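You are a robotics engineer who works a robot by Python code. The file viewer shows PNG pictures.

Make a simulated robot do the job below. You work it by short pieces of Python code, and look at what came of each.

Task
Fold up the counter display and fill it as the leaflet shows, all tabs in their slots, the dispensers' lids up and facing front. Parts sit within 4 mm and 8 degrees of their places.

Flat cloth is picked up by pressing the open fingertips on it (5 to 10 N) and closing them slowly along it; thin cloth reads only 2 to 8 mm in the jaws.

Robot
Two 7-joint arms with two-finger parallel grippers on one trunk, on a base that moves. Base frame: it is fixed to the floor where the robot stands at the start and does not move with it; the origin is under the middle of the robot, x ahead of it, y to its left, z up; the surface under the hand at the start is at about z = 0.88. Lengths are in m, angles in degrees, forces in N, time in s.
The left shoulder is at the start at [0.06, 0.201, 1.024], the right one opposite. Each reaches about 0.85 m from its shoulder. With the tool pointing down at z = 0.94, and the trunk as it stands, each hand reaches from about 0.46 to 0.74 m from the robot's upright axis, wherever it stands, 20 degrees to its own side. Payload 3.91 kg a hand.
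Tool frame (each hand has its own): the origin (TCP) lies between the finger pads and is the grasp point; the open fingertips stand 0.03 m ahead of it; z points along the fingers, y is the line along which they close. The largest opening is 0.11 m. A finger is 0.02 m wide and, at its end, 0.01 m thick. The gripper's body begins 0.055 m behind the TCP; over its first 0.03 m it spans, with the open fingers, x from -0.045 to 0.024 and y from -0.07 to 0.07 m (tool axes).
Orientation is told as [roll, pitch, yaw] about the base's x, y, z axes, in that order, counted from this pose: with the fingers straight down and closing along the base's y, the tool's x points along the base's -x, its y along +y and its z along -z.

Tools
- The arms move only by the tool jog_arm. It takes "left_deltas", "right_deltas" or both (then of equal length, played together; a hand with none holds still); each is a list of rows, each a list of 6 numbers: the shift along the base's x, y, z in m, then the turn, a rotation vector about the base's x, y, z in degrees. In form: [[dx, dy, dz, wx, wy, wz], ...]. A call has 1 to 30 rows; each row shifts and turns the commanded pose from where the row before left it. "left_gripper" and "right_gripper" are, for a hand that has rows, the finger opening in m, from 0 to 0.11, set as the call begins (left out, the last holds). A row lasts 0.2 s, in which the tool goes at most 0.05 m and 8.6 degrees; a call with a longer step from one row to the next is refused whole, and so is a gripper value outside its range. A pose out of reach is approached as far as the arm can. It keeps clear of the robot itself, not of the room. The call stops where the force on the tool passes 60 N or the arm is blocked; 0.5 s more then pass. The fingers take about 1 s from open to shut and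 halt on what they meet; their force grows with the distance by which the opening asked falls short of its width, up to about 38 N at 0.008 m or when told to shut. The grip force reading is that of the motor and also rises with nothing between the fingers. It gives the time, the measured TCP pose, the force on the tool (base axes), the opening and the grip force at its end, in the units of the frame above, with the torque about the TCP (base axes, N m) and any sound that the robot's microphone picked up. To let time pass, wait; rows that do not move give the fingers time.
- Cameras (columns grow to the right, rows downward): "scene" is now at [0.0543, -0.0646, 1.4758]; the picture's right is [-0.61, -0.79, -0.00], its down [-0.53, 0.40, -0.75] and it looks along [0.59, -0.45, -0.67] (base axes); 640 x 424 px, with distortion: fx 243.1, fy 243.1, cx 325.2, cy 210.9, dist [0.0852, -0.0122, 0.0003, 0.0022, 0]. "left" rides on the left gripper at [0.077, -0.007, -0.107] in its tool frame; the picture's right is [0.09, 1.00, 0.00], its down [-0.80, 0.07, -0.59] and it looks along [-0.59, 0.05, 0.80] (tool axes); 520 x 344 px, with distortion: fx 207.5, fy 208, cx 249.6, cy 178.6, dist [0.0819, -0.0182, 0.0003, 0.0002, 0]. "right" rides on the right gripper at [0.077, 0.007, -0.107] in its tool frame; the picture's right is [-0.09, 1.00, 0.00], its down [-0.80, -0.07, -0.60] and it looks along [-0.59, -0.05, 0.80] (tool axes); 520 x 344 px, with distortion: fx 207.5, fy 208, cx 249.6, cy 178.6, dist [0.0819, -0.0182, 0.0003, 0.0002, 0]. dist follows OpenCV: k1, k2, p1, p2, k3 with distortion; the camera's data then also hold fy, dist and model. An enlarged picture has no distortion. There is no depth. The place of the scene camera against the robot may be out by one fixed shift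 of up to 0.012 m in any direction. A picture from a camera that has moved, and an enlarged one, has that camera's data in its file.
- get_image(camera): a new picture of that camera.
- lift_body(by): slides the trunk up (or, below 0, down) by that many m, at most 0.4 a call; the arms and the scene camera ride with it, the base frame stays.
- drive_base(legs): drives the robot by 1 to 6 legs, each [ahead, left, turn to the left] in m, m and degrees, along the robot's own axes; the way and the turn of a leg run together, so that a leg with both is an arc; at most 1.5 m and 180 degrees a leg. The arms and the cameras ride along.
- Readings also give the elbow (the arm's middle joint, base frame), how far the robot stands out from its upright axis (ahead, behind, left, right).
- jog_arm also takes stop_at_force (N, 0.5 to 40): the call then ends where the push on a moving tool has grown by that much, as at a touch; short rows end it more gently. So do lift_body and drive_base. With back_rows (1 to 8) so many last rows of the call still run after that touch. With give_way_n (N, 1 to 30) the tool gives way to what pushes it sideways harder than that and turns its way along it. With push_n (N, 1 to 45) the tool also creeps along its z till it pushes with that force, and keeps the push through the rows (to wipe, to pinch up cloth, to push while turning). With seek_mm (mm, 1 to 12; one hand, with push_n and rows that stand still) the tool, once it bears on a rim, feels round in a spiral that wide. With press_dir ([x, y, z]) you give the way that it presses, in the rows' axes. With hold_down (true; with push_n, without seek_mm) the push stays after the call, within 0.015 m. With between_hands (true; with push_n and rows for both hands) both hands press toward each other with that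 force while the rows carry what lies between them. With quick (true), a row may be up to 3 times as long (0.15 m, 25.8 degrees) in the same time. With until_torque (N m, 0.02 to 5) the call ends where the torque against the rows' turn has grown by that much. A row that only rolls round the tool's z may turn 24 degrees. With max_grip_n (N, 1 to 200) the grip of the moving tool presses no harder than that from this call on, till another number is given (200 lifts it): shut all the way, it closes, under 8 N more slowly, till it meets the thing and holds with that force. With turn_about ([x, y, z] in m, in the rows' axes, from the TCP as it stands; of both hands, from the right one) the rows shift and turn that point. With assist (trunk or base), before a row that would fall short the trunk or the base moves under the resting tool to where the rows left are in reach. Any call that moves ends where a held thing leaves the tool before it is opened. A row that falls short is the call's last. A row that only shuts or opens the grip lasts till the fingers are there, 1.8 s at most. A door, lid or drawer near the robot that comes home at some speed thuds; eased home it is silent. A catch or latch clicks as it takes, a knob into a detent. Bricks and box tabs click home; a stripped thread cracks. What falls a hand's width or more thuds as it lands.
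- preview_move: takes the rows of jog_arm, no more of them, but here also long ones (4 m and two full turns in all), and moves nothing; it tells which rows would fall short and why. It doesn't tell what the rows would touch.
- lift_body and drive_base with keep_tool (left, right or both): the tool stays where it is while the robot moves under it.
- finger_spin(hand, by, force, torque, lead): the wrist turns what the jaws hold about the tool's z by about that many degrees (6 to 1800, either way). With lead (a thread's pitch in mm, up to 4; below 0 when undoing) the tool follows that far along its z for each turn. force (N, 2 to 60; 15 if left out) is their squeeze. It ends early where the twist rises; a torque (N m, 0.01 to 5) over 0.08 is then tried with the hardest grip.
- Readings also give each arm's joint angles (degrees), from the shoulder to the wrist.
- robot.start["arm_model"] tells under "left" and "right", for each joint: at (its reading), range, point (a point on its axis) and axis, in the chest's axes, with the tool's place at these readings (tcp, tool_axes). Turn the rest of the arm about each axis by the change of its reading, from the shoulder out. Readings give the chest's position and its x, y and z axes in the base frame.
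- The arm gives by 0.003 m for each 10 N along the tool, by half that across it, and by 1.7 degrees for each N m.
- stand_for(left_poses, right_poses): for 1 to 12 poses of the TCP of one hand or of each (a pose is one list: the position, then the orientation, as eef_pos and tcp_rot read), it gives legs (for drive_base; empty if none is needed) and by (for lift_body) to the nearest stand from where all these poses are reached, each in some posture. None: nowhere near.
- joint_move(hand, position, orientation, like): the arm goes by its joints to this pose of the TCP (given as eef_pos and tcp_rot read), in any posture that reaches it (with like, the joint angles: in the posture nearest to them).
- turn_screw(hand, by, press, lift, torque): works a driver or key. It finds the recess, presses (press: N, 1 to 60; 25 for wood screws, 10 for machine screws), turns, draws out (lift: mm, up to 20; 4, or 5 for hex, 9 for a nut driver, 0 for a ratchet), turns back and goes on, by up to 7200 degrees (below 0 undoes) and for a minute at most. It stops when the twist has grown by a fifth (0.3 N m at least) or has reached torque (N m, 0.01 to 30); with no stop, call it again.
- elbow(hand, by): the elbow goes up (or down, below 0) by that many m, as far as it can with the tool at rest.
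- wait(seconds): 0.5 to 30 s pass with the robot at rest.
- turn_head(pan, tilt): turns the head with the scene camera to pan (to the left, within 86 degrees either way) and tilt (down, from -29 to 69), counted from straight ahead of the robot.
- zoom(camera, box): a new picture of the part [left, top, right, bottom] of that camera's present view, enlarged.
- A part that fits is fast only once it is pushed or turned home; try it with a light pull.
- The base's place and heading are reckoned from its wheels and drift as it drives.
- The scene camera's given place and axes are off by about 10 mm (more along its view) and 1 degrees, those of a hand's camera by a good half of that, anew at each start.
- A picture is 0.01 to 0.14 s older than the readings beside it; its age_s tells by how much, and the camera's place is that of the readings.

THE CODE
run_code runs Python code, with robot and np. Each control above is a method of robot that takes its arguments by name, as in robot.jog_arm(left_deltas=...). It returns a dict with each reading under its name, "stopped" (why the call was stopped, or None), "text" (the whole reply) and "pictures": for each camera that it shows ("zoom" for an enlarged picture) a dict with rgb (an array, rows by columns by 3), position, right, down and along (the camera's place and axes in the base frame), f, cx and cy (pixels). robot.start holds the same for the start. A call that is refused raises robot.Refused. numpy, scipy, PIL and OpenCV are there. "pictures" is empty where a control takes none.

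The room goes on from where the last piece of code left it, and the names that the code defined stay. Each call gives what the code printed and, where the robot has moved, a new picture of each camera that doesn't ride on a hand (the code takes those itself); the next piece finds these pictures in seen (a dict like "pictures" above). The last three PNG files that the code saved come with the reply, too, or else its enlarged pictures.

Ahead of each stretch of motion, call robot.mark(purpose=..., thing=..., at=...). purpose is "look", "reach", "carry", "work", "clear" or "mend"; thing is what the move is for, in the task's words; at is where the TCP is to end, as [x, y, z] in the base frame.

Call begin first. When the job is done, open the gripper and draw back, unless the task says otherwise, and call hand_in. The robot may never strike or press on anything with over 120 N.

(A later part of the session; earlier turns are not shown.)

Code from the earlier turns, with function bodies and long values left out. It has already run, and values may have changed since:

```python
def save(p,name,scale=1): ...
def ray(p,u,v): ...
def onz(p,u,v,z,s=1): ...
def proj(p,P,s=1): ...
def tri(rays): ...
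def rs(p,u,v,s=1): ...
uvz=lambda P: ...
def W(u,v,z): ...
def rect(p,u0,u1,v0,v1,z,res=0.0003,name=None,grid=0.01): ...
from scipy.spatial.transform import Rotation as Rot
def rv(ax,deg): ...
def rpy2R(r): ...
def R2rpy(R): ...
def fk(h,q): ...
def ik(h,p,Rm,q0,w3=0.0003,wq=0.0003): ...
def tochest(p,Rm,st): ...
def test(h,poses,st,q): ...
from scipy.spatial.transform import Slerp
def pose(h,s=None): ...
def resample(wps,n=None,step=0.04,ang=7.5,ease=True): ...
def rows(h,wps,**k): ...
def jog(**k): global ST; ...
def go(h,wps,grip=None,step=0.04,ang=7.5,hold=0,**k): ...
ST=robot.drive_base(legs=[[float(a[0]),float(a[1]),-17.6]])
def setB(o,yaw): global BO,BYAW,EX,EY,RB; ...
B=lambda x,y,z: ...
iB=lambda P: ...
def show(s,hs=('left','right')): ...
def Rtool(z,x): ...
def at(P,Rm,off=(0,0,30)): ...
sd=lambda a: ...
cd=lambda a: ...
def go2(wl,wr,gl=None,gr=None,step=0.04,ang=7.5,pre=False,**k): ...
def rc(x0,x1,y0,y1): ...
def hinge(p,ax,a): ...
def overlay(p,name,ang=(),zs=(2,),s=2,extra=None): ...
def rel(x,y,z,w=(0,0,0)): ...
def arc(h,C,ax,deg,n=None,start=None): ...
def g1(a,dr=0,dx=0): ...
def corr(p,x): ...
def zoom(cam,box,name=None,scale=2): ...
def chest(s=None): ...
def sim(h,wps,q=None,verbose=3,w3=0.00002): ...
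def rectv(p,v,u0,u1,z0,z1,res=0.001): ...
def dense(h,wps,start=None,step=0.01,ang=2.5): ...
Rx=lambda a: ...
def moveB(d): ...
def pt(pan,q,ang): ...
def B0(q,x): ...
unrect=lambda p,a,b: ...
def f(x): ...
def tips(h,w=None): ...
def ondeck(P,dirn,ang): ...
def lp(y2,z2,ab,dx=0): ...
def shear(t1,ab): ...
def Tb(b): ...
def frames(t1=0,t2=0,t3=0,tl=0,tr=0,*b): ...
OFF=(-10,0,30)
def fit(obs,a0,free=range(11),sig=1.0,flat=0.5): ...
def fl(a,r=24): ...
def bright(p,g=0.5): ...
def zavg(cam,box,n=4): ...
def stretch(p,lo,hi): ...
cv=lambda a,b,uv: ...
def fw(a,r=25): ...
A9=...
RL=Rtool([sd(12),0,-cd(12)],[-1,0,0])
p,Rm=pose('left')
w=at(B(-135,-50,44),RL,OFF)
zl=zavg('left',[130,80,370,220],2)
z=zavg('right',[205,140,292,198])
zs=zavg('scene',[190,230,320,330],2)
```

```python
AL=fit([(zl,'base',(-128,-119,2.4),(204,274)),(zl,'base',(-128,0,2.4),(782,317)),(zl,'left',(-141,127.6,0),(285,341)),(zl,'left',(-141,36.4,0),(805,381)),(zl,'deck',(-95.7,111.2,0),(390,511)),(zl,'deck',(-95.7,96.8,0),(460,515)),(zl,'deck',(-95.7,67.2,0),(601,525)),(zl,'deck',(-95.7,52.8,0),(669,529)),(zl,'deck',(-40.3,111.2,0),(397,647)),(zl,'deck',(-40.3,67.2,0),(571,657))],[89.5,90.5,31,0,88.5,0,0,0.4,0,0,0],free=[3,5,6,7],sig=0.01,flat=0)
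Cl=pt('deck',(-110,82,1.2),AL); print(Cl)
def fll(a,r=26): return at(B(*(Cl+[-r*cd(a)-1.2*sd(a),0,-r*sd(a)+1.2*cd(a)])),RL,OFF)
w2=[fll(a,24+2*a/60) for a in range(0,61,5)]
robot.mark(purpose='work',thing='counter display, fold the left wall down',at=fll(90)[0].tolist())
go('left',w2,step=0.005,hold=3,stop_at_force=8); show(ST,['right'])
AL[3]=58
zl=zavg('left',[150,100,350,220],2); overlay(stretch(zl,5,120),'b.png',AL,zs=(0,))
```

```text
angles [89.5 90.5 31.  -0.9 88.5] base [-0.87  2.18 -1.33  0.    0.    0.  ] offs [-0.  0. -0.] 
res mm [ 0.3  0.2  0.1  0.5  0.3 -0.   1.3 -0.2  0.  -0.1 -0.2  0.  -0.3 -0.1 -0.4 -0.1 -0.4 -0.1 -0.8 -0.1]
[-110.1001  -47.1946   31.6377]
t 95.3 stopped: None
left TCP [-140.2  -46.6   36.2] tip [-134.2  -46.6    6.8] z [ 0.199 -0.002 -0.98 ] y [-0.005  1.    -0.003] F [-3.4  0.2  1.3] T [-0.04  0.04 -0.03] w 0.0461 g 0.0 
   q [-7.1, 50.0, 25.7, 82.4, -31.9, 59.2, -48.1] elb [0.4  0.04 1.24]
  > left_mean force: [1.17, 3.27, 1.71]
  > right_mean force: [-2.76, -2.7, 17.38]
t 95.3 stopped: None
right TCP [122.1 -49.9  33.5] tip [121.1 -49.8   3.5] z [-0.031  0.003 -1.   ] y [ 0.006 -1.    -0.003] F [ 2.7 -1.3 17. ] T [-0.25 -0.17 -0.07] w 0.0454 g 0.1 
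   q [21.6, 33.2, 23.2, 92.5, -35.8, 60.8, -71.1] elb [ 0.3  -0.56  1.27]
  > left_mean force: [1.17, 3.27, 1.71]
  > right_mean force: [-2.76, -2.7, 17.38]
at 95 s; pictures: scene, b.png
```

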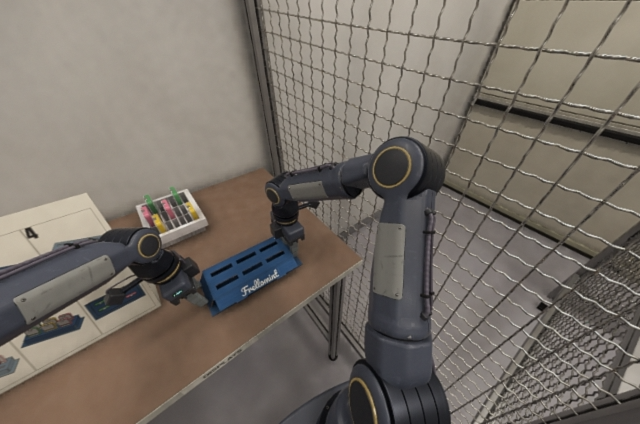

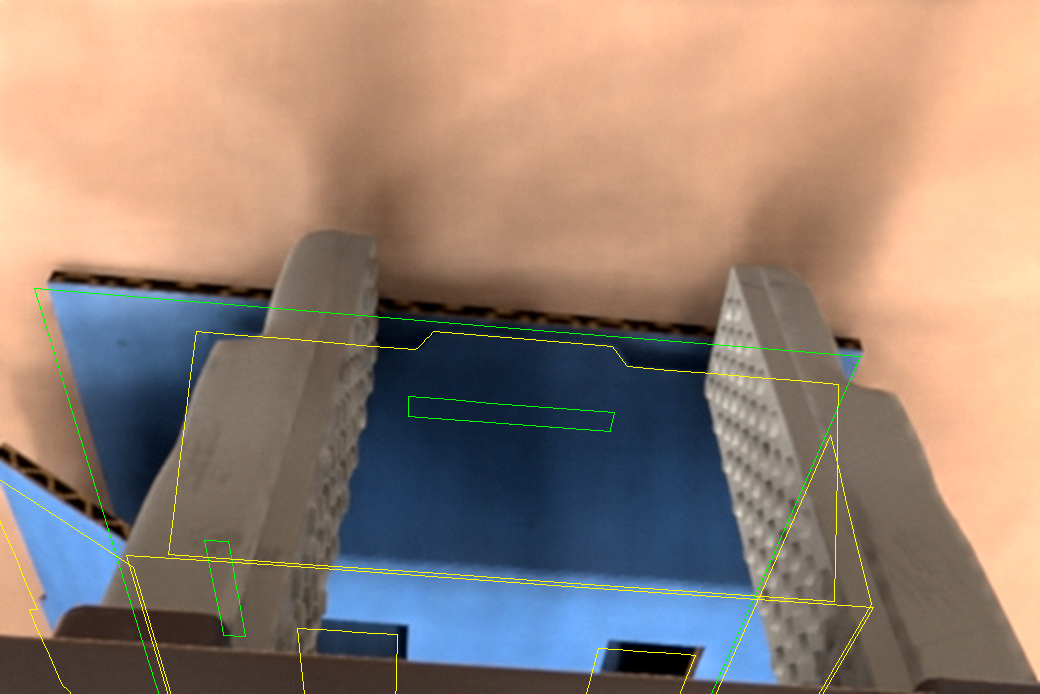

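```python
robot.mark(purpose='work',thing='counter display, left tab into its slot',at=fll(90,22)[0].tolist())
jog(left_deltas=[rel(1.2,0,0.6)]*6+[[0]*6]*3,stop_at_force=9); show(ST,['right'])
zl=zavg('left',[190,125,310,205],4); save(stretch(zl,5,80),'b.png',2)
z=zavg('right',[205,140,292,198]); save(stretch(z,5,80),'a.png',2)
zs=zavg('scene',[193,265,253,320],2); save(stretch(zs,5,120),'c.png',2)
```

```text
t 97.3 stopped: None
left TCP [-136.7  -45.6   41.9] tip [-130.9  -45.6   12.5] z [ 0.193 -0.001 -0.981] y [-0.005  1.    -0.002] F [-10.2   0.5   4.6] T [-0.06  0.25 -0.07] w 0.0461 g 0.1 
   q [-8.1, 50.1, 25.6, 81.4, -31.9, 60.3, -47.6] elb [0.4  0.04 1.24]
  > left_mean force: [3.54, 9.71, 4.58]
  > right_mean force: [-2.9, -3.59, 16.86]
t 97.3 stopped: None
right TCP [122.1 -49.9  33.5] tip [121.2 -49.7   3.5] z [-0.03   0.005 -1.   ] y [ 0.007 -1.    -0.005] F [ 3.4 -1.  17.1] T [-0.2  -0.18 -0.05] w 0.0454 g 0.0 
   q [21.6, 33.2, 23.1, 92.4, -35.9, 60.7, -71.1] elb [ 0.3  -0.56  1.27]
  > left_mean force: [3.54, 9.71, 4.58]
  > right_mean force: [-2.9, -3.59, 16.86]
at 97 s; pictures: scene, b.png, a.png, c.png
```

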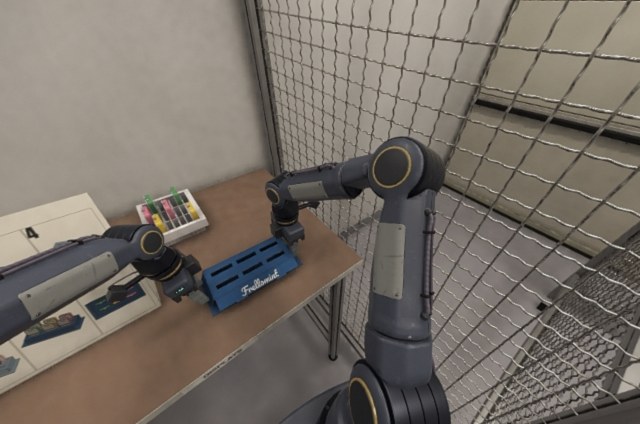

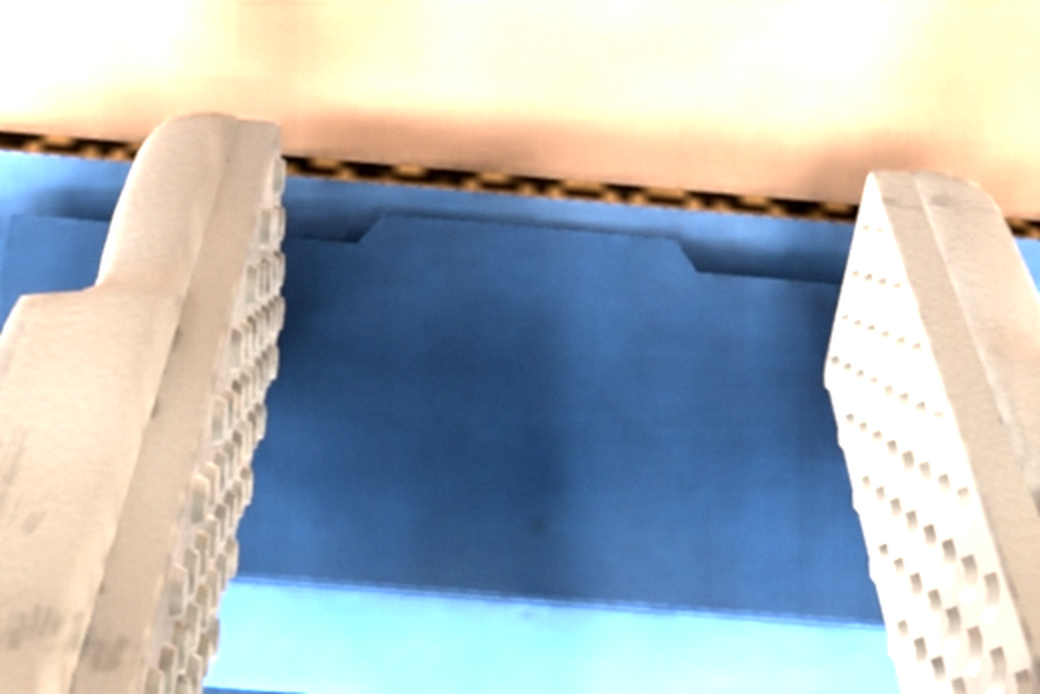

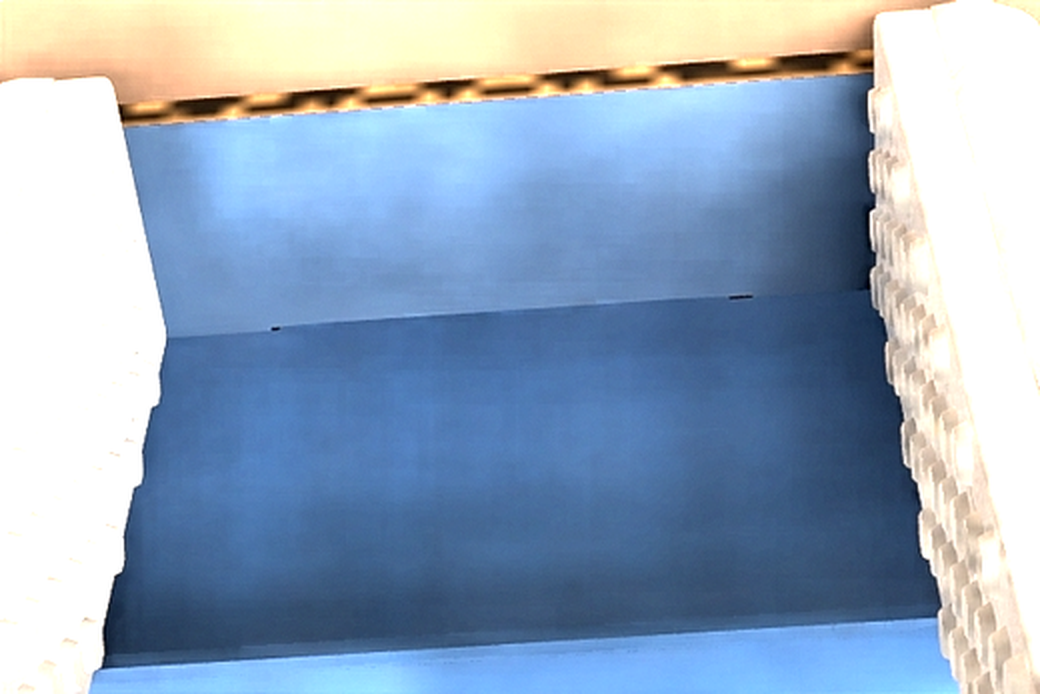

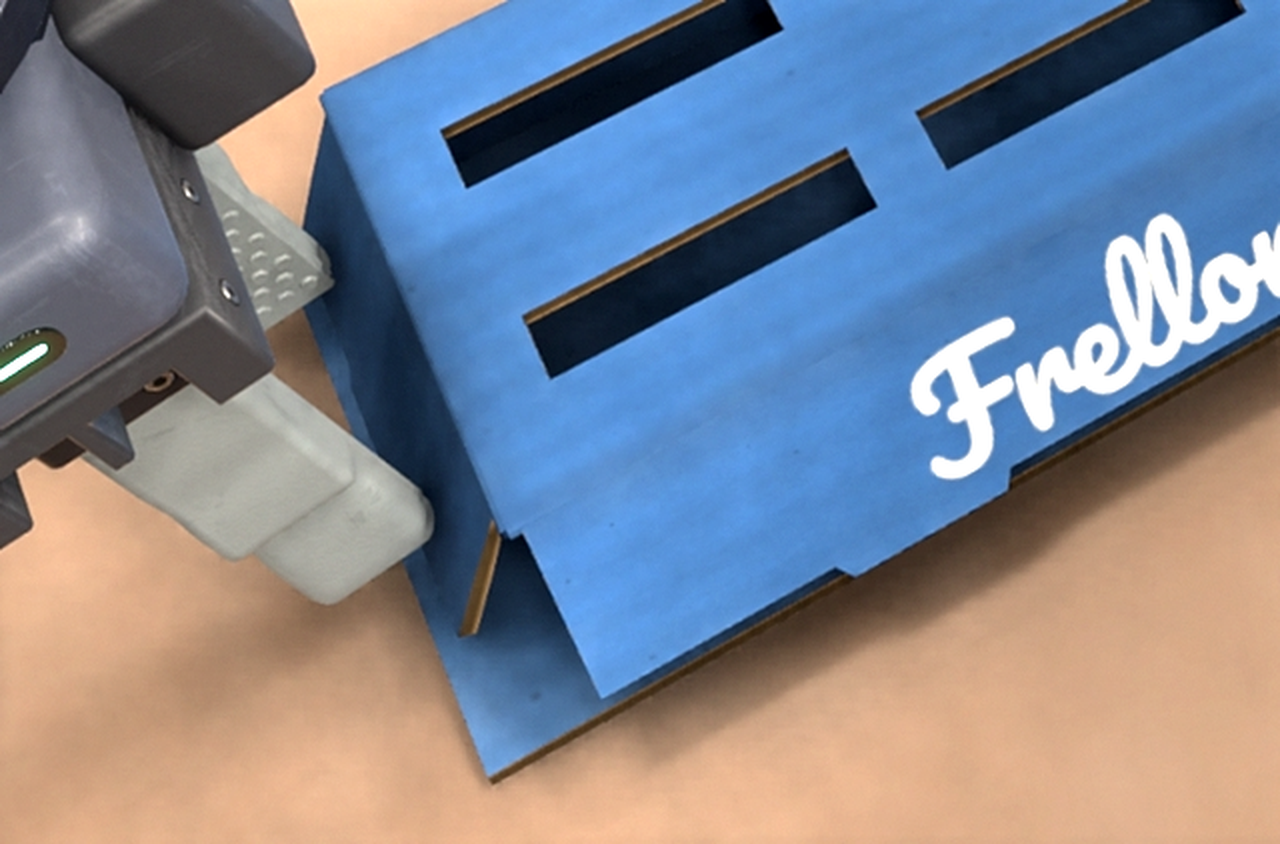

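```python
jog(left_deltas=[rel(-0.5,0,-1.6)]*3+[rel(0.4,0,-1.5)]*2+[[0]*6]*3,stop_at_force=12); show(ST,['right'])
def look3():
    global zl,zs,z
    zl=zavg('left',[190,125,310,205],4); save(stretch(zl,5,80),'b.png',2)
    z=zavg('right',[205,140,292,198]); save(stretch(z,5,80),'a.png',2)
    zs=zavg('scene',[193,265,253,320],2); save(stretch(zs,5,120),'c.png',2)
look3()
```

```text
t 99.3 stopped: None
left TCP [-134.6  -44.6   32.2] tip [-128.8  -44.7    2.8] z [ 0.194 -0.001 -0.981] y [-0.005  1.    -0.002] F [-4.8  0.4  1.4] T [-0.04  0.11  0.02] w 0.0461 g 0.0 
   q [-8.1, 51.0, 25.3, 81.7, -32.2, 59.0, -47.3] elb [0.4  0.04 1.24]
  > left_mean force: [3.73, 10.4, 4.73]
  > right_mean force: [-2.71, -4.24, 17.0]
t 99.3 stopped: None
right TCP [122.4 -49.8  33.5] tip [121.4 -49.6   3.5] z [-0.031  0.005 -0.999] y [ 0.004 -1.    -0.005] F [ 4.4 -0.6 16. ] T [-0.27 -0.17 -0.03] w 0.0454 g 0.4 
   q [21.6, 33.2, 23.2, 92.4, -35.8, 60.8, -71.1] elb [ 0.3  -0.56  1.27]
  > left_mean force: [3.73, 10.4, 4.73]
  > right_mean force: [-2.71, -4.24, 17.0]
at 99 s; pictures: scene, b.png, a.png, c.png
```

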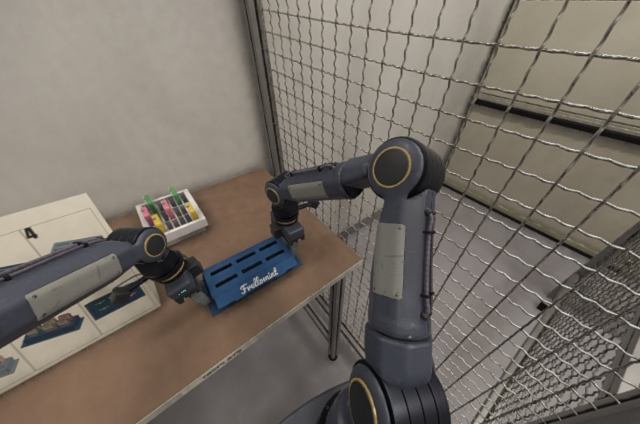

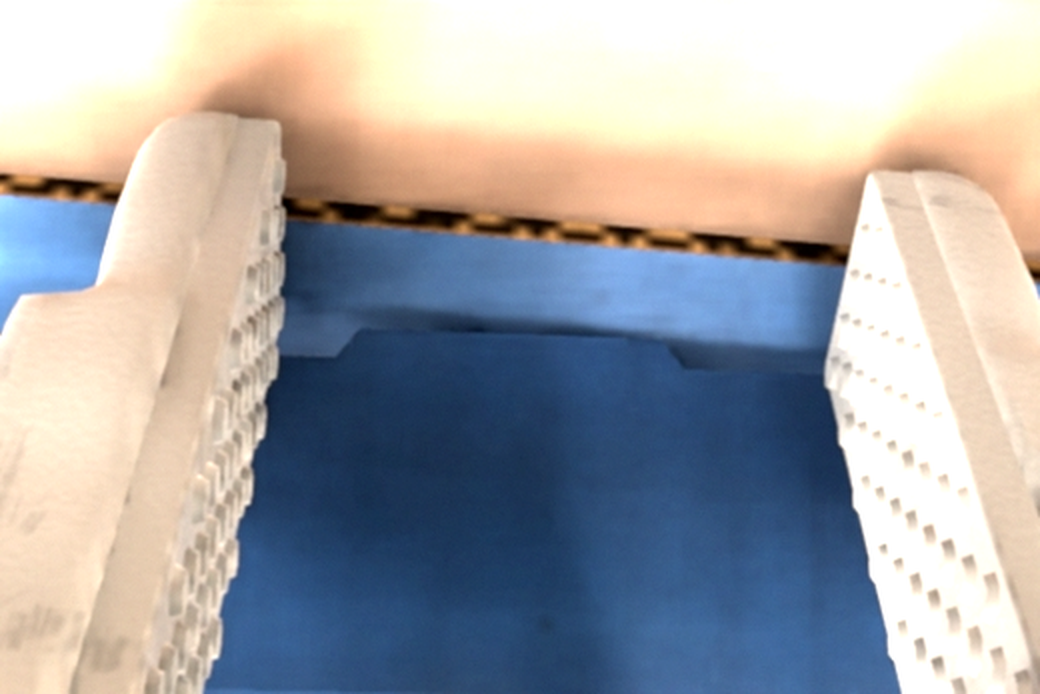

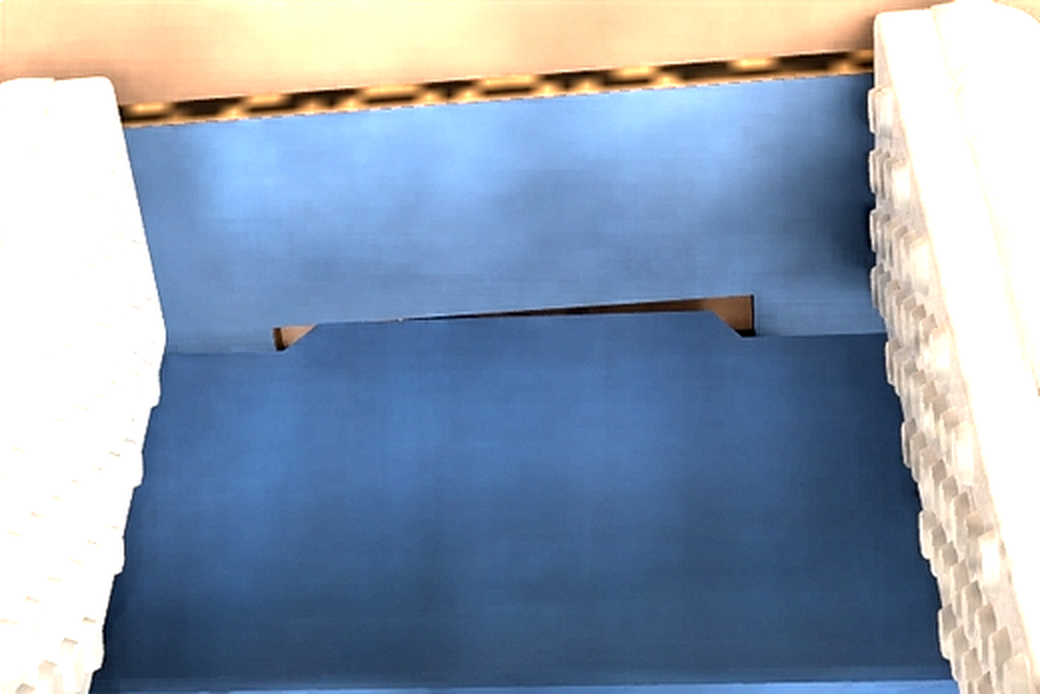

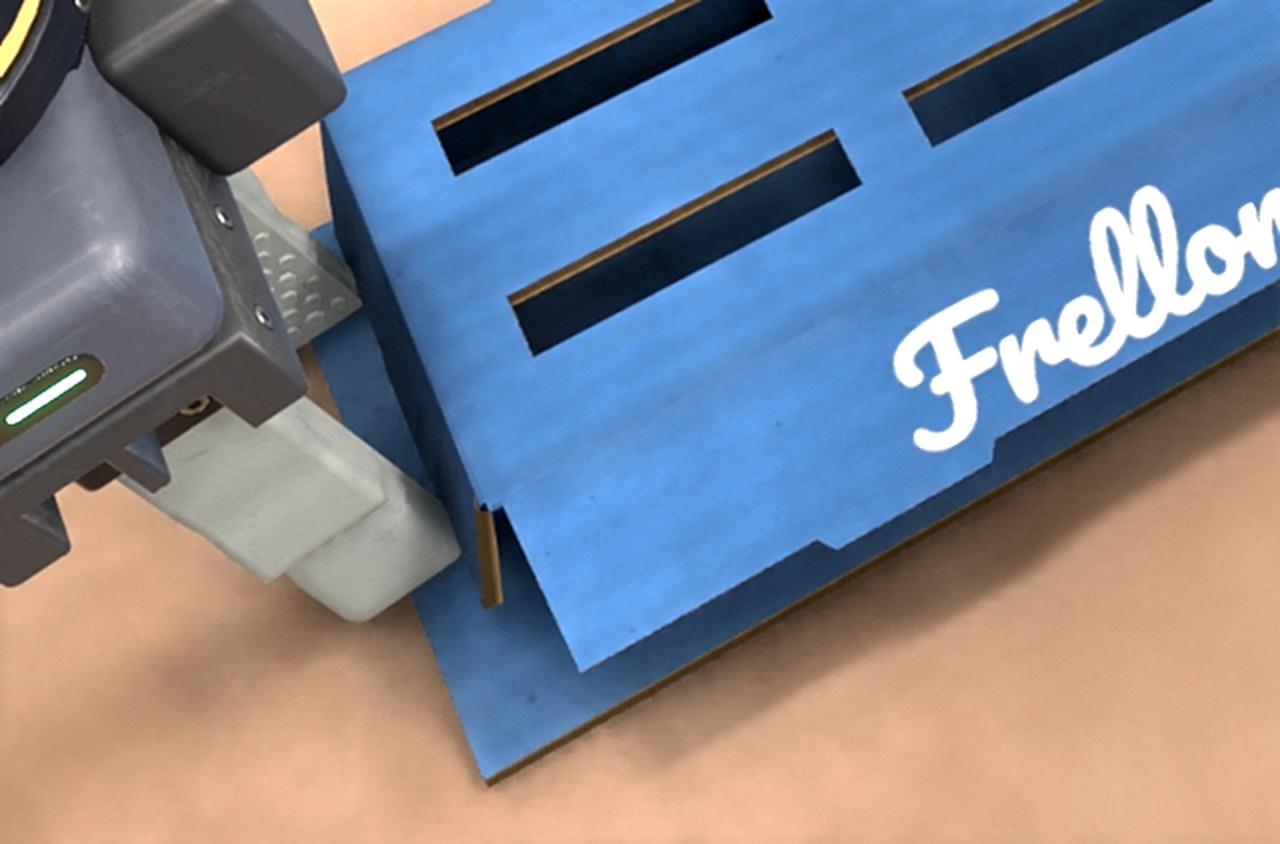

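```python
RL2=Rtool([sd(2),0,-cd(2)],[-1,0,0])
p,Rm=pose('left'); e=iB(p+Rm@np.array(OFF)/1000); print(e)
w=at(B(-111.3,-46,11.5),RL2,OFF)
robot.mark(purpose='work',thing='counter display, left tab over its slot',at=w[0].tolist())
go('left',[at(B(-117.5,-45.5,8),Slerp([0,1],Rot.from_matrix([Rm,RL2]))(0.1).as_matrix(),OFF),w],step=0.003,ang=2.5,hold=3,stop_at_force=10); show(ST,['right'])
p,Rm=pose('left'); print(iB(p+Rm@np.array(OFF)/1000)); look3()
```

```text
[-118.9965  -44.6109    4.7137]
t 101.4 stopped: None
left TCP [-121.9  -46.7   40.5] tip [-120.6  -46.6   10.5] z [ 0.042  0.004 -0.999] y [-0.001  1.     0.003] F [-4.5 -0.   0.3] T [-0.    0.06 -0.02] w 0.0462 g 0.1 
   q [-15.7, 52.7, 21.7, 77.3, -35.6, 66.6, -42.9] elb [0.4  0.01 1.24]
  > left_mean force: [0.92, 4.56, -0.03]
  > right_mean force: [-2.16, -3.4, 17.05]
t 101.4 stopped: None
right TCP [122.4 -49.6  33.5] tip [121.4 -49.5   3.5] z [-0.033  0.005 -0.999] y [ 0.004 -1.    -0.005] F [ 4.  -0.9 16.6] T [-0.27 -0.14 -0.04] w 0.0454 g 0.1 
   q [21.7, 33.2, 23.2, 92.4, -35.7, 60.7, -71.2] elb [ 0.3  -0.56  1.27]
  > left_mean force: [0.92, 4.56, -0.03]
  > right_mean force: [-2.16, -3.4, 17.05]
[-110.6116  -46.5876   10.9453]
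at 101 s; pictures: scene, b.png, a.png, c.png
```

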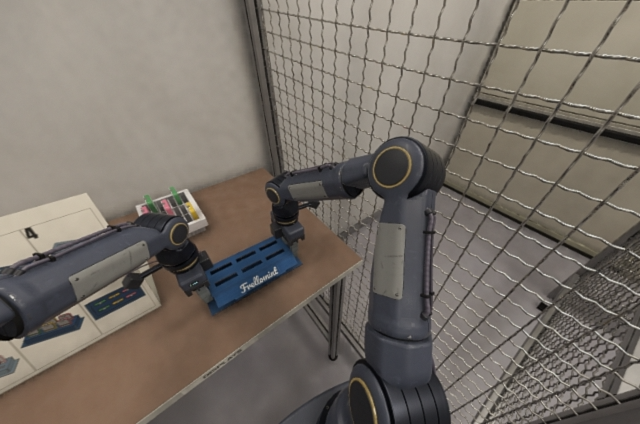

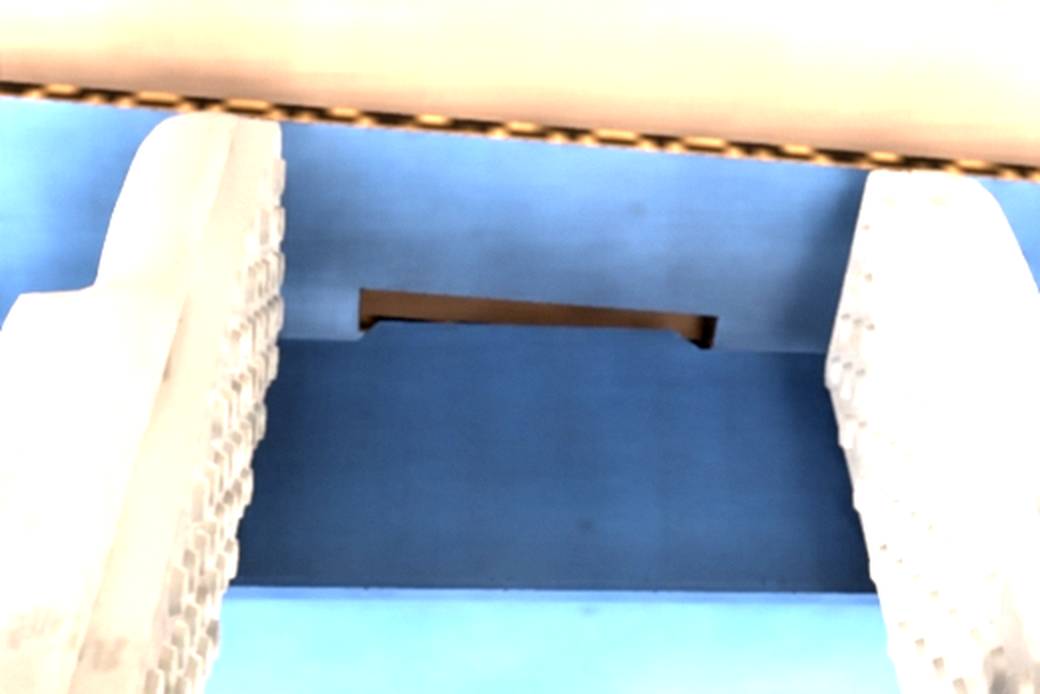

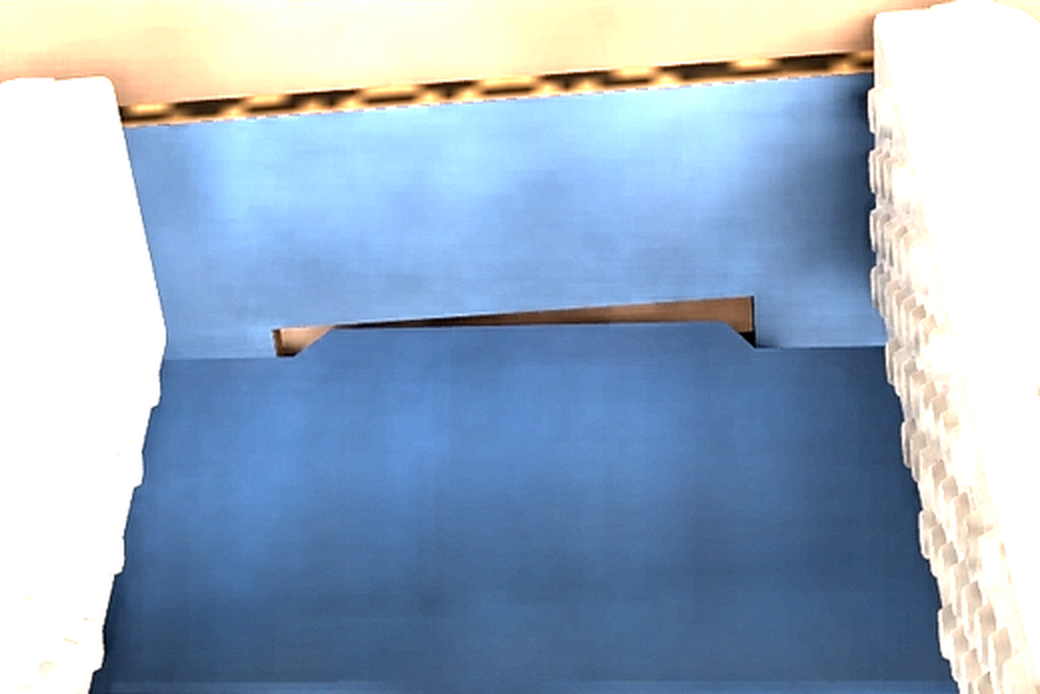

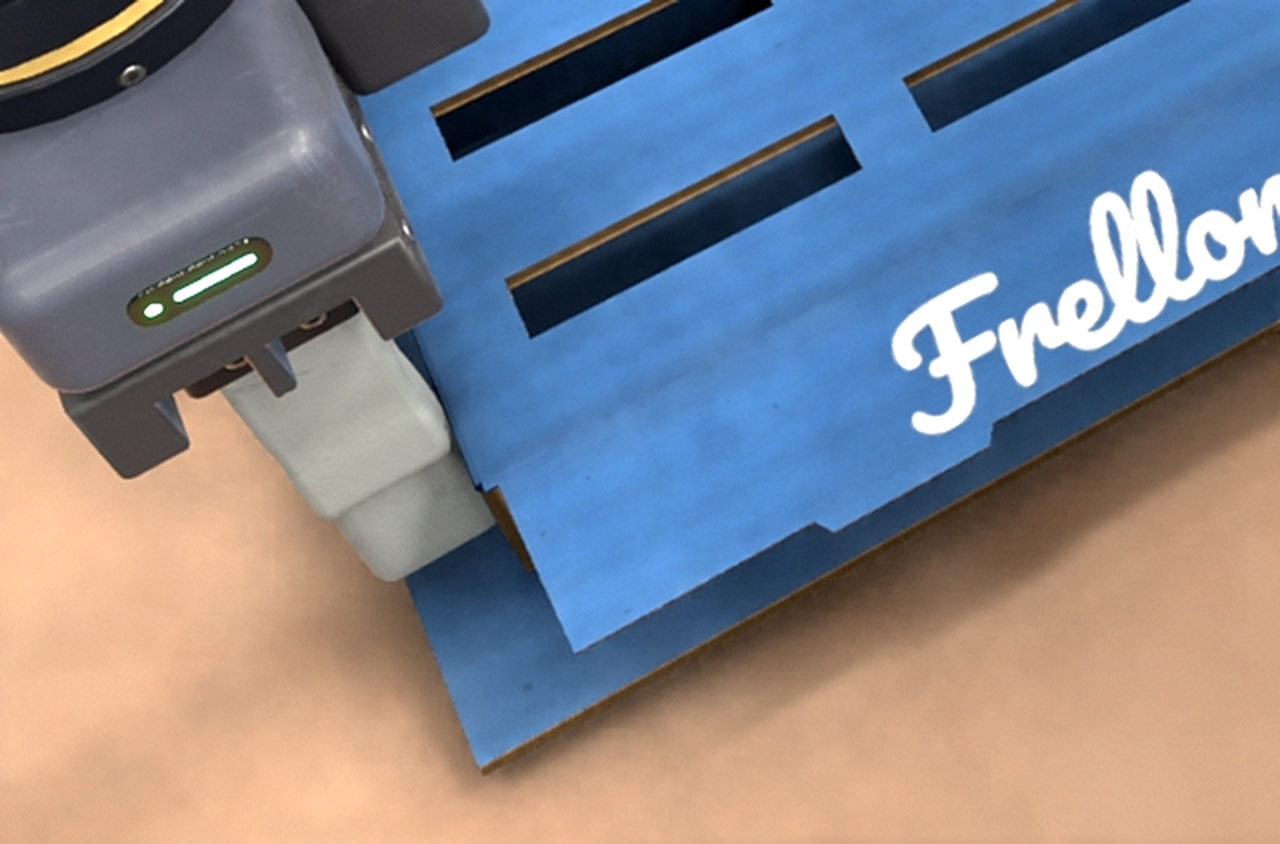

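```python
robot.mark(purpose='work',thing='counter display, right tab over its slot',at=(pose('right')[0]-EX*0.0015).tolist())
jog(right_deltas=[rel(0,0,2.5),rel(-0.4,0,2.5),rel(-1.2,0,0)]+[[0]*6]*3); show(ST,['left']); look3()
```

```text
t 102.7 stopped: None
right TCP [122.6 -49.7  33.6] tip [121.7 -49.5   3.6] z [-0.031  0.005 -0.999] y [ 0.004 -1.    -0.005] F [4.1 0.2 8.2] T [-0.17 -0.14 -0.05] w 0.0454 g 0.0 
   q [21.6, 33.0, 23.2, 92.6, -35.7, 60.7, -71.1] elb [ 0.3  -0.56  1.27]
  > left_mean force: [1.21, 4.86, 0.08]
  > right_mean force: [-0.99, -5.07, 7.83]
t 102.7 stopped: None
left TCP [-121.6  -46.4   40.5] tip [-120.4  -46.5   10.5] z [ 0.04  -0.002 -0.999] y [ 0.001  1.    -0.002] F [-5.  -0.8 -0.6] T [-0.02  0.07 -0.03] w 0.0462 g 0.2 
   q [-15.7, 52.7, 21.7, 77.4, -35.5, 66.7, -42.9] elb [0.4  0.01 1.24]
  > left_mean force: [1.21, 4.86, 0.08]
  > right_mean force: [-0.99, -5.07, 7.83]
at 103 s; pictures: scene, b.png, a.png, c.png
```

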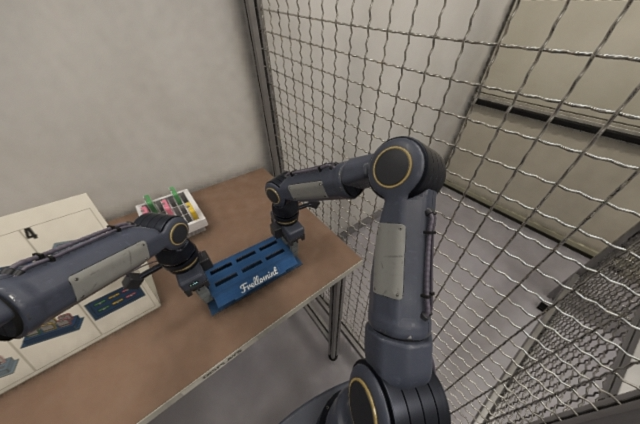

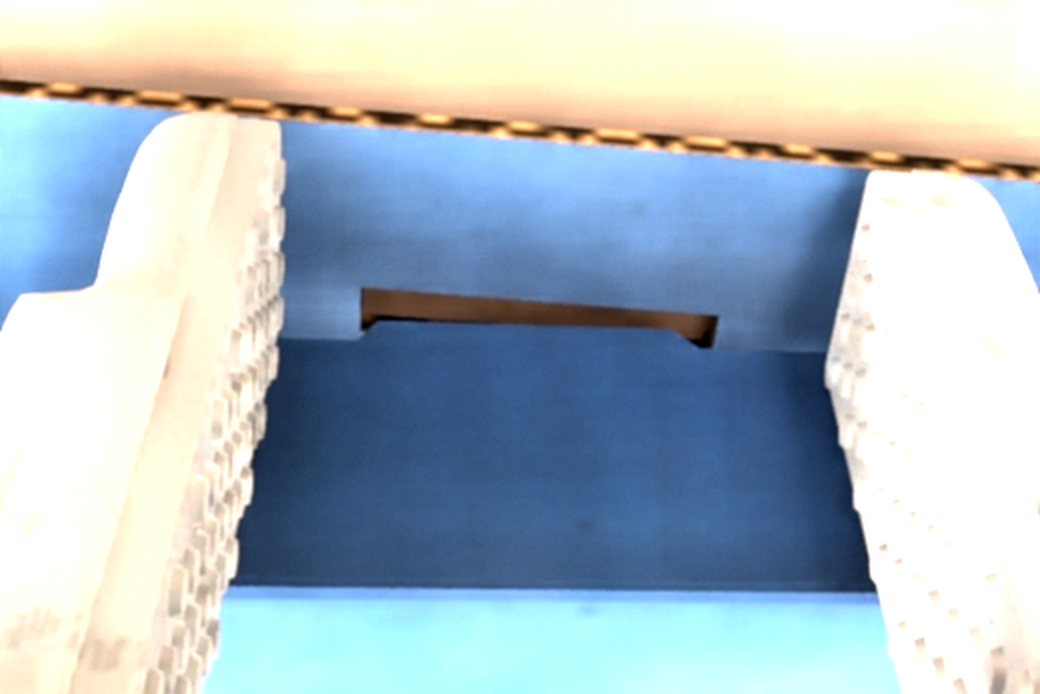

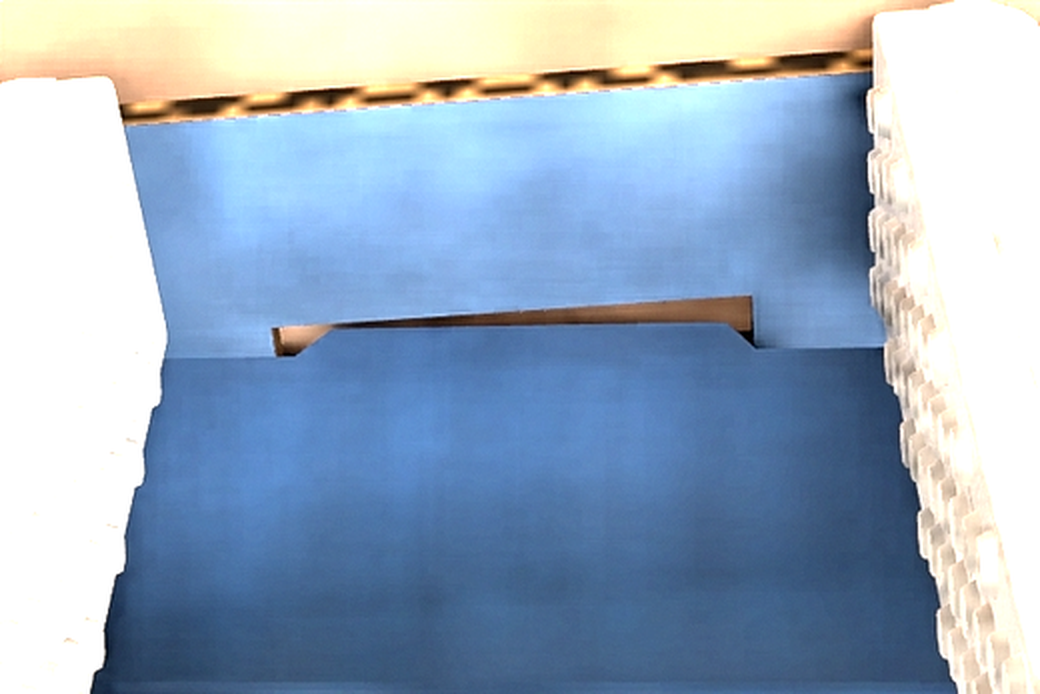

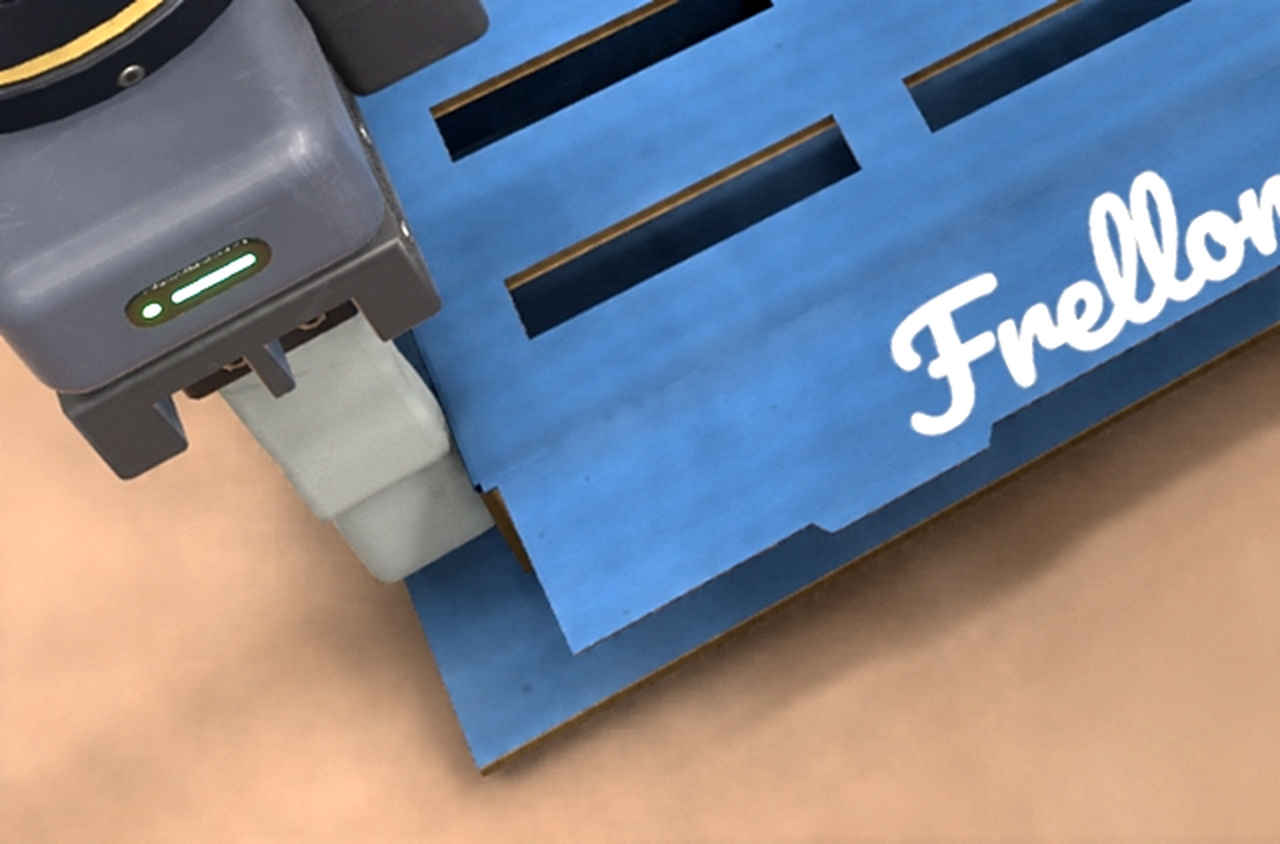

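```python
jog(right_deltas=[rel(-0.7,0,2.2),rel(-0.9,0,2.0)]+[[0]*6]*3); show(ST,['left']); look3()
```

```text
t 103.8 stopped: None
right TCP [122.5 -49.4  33.6] tip [121.5 -49.2   3.6] z [-0.035  0.007 -0.999] y [ 0.    -1.    -0.007] F [8.  1.  0.2] T [-0.05 -0.1  -0.14] w 0.0457 g 0.2 
   q [21.5, 32.8, 23.1, 92.7, -35.6, 60.7, -70.8] elb [ 0.3  -0.56  1.27]
  > left_mean force: [2.02, 7.91, -0.27]
  > right_mean force: [-1.34, -7.65, 0.33]
t 103.8 stopped: None
left TCP [-121.7  -46.5   39.5] tip [-120.6  -46.5    9.5] z [ 0.037 -0.    -0.999] y [0.005 1.    0.   ] F [-7.5  0.   0.1] T [-0.01  0.06 -0.13] w 0.0462 g 0.7 
   q [-15.6, 52.6, 21.7, 77.6, -35.6, 66.6, -42.9] elb [0.4  0.01 1.24]
  > left_mean force: [2.02, 7.91, -0.27]
  > right_mean force: [-1.34, -7.65, 0.33]
at 104 s; pictures: scene, b.png, a.png, c.png
```

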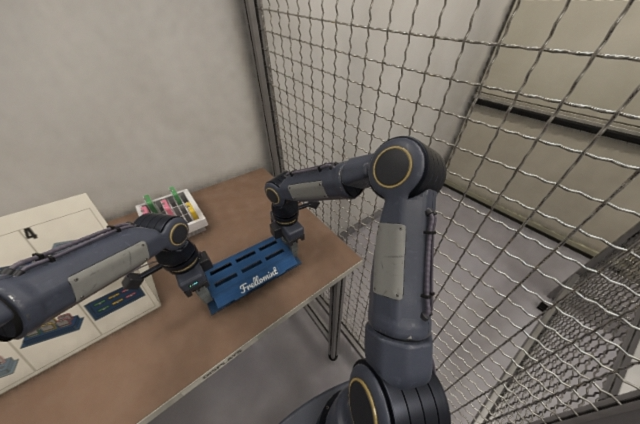

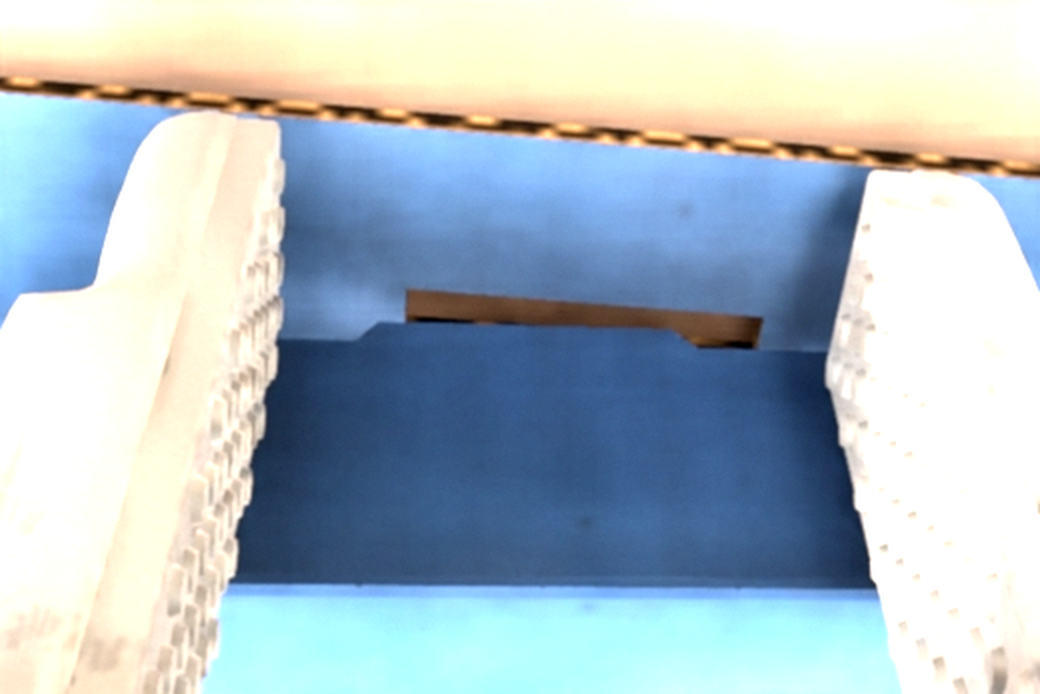

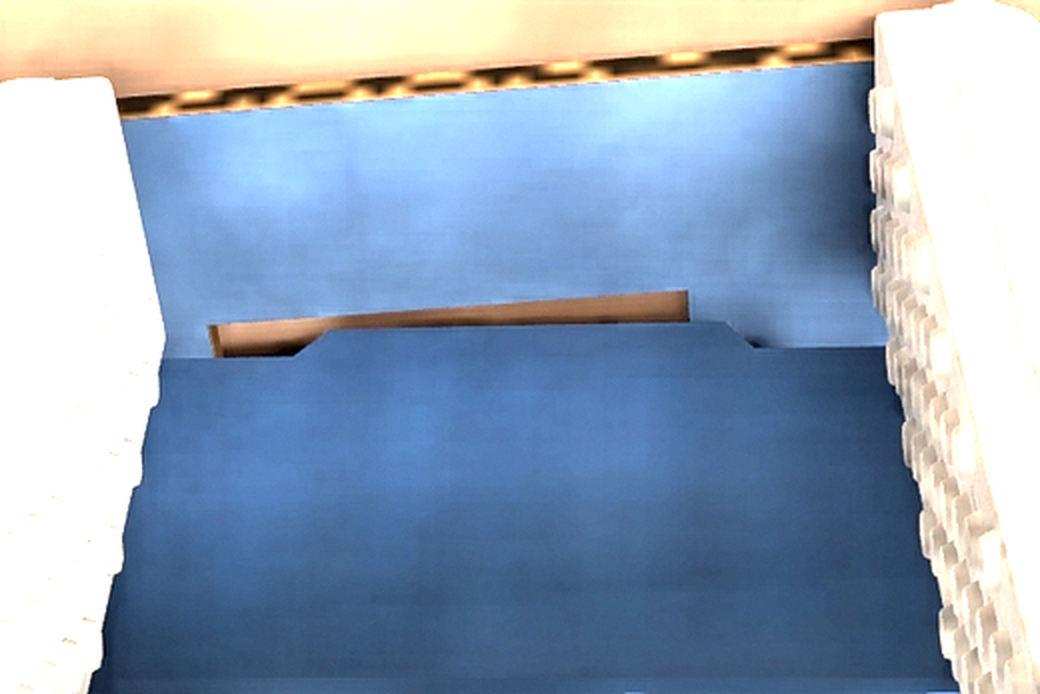

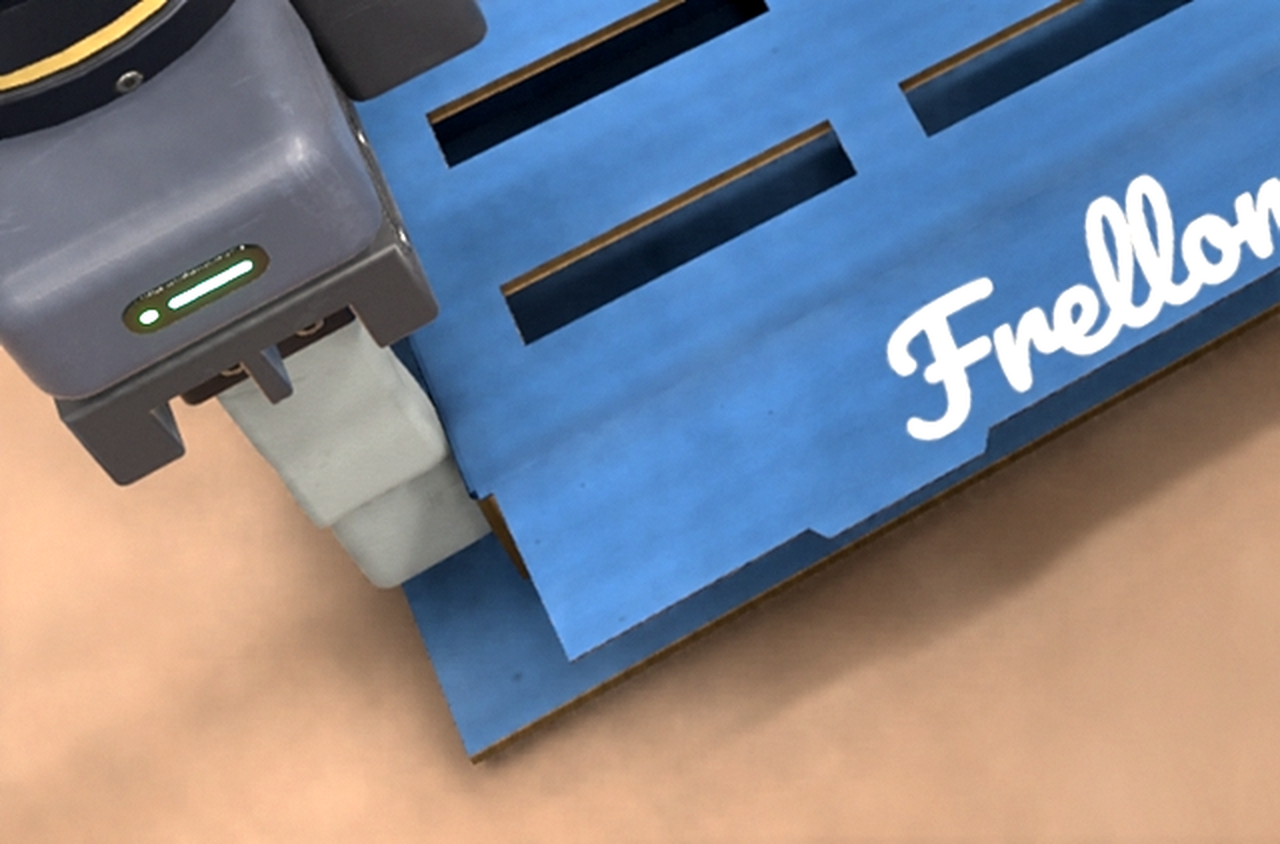

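```python
def relrot(h,piv,w,d=(0,0,0),n=1):
    p,Rm=pose(h); Rr=Rot.from_rotvec(np.radians(RB@np.array(w,float))).as_matrix(); return resample([(p,Rm),(piv+Rr@(p-piv)+RB@np.array(d)/1000,Rr@Rm)],n=n,ease=False)
jog(right_deltas=relrot('right',B(111.5,-22,35),(0.3,1.0,0))+[rel(0,0,-2.2)]*2)
jog(right_deltas=[[0]*6]*4,left_deltas=[[0]*6,rel(0,1.7,0),[0]*6,[0]*6],right_gripper=0.0495); look3()
```

```text
t 104.7 stopped: None
right TCP [122.3 -50.1  32. ] tip [120.9 -50.    2. ] z [-0.045  0.004 -0.999] y [-0.003 -1.    -0.003] F [ 8.9 -1.   9.8] T [-0.15 -0.1  -0.01] w 0.0459 g 0.3 
   q [22.0, 32.9, 23.3, 92.7, -35.0, 60.4, -71.2] elb [ 0.3  -0.56  1.27]
t 105.7 stopped: None
left TCP [-122.8  -45.    40.9] tip [-121.7  -45.    10.9] z [ 0.037 -0.    -0.999] y [0.007 1.    0.   ] F [-7.6 -0.8 -0.6] T [ 0.04  0.03 -0.18] w 0.0463 g 1.0 
   q [-15.6, 52.8, 21.7, 77.2, -35.6, 66.8, -43.2] elb [0.4  0.01 1.24]
right TCP [120.4 -48.9  32.2] tip [119.  -48.6   2.2] z [-0.047  0.011 -0.999] y [-0.002 -1.    -0.01 ] F [8.1 2.  8.5] T [-0.09 -0.08 -0.17] w 0.0494 g 0.1 
   q [22.0, 32.9, 23.4, 92.7, -35.0, 60.1, -71.3] elb [ 0.3  -0.56  1.27]
  > left_mean force: [1.12, 7.75, -0.25]
  > right_mean force: [-2.21, -8.64, 9.26]
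at 106 s; pictures: scene, b.png, a.png, c.png
```

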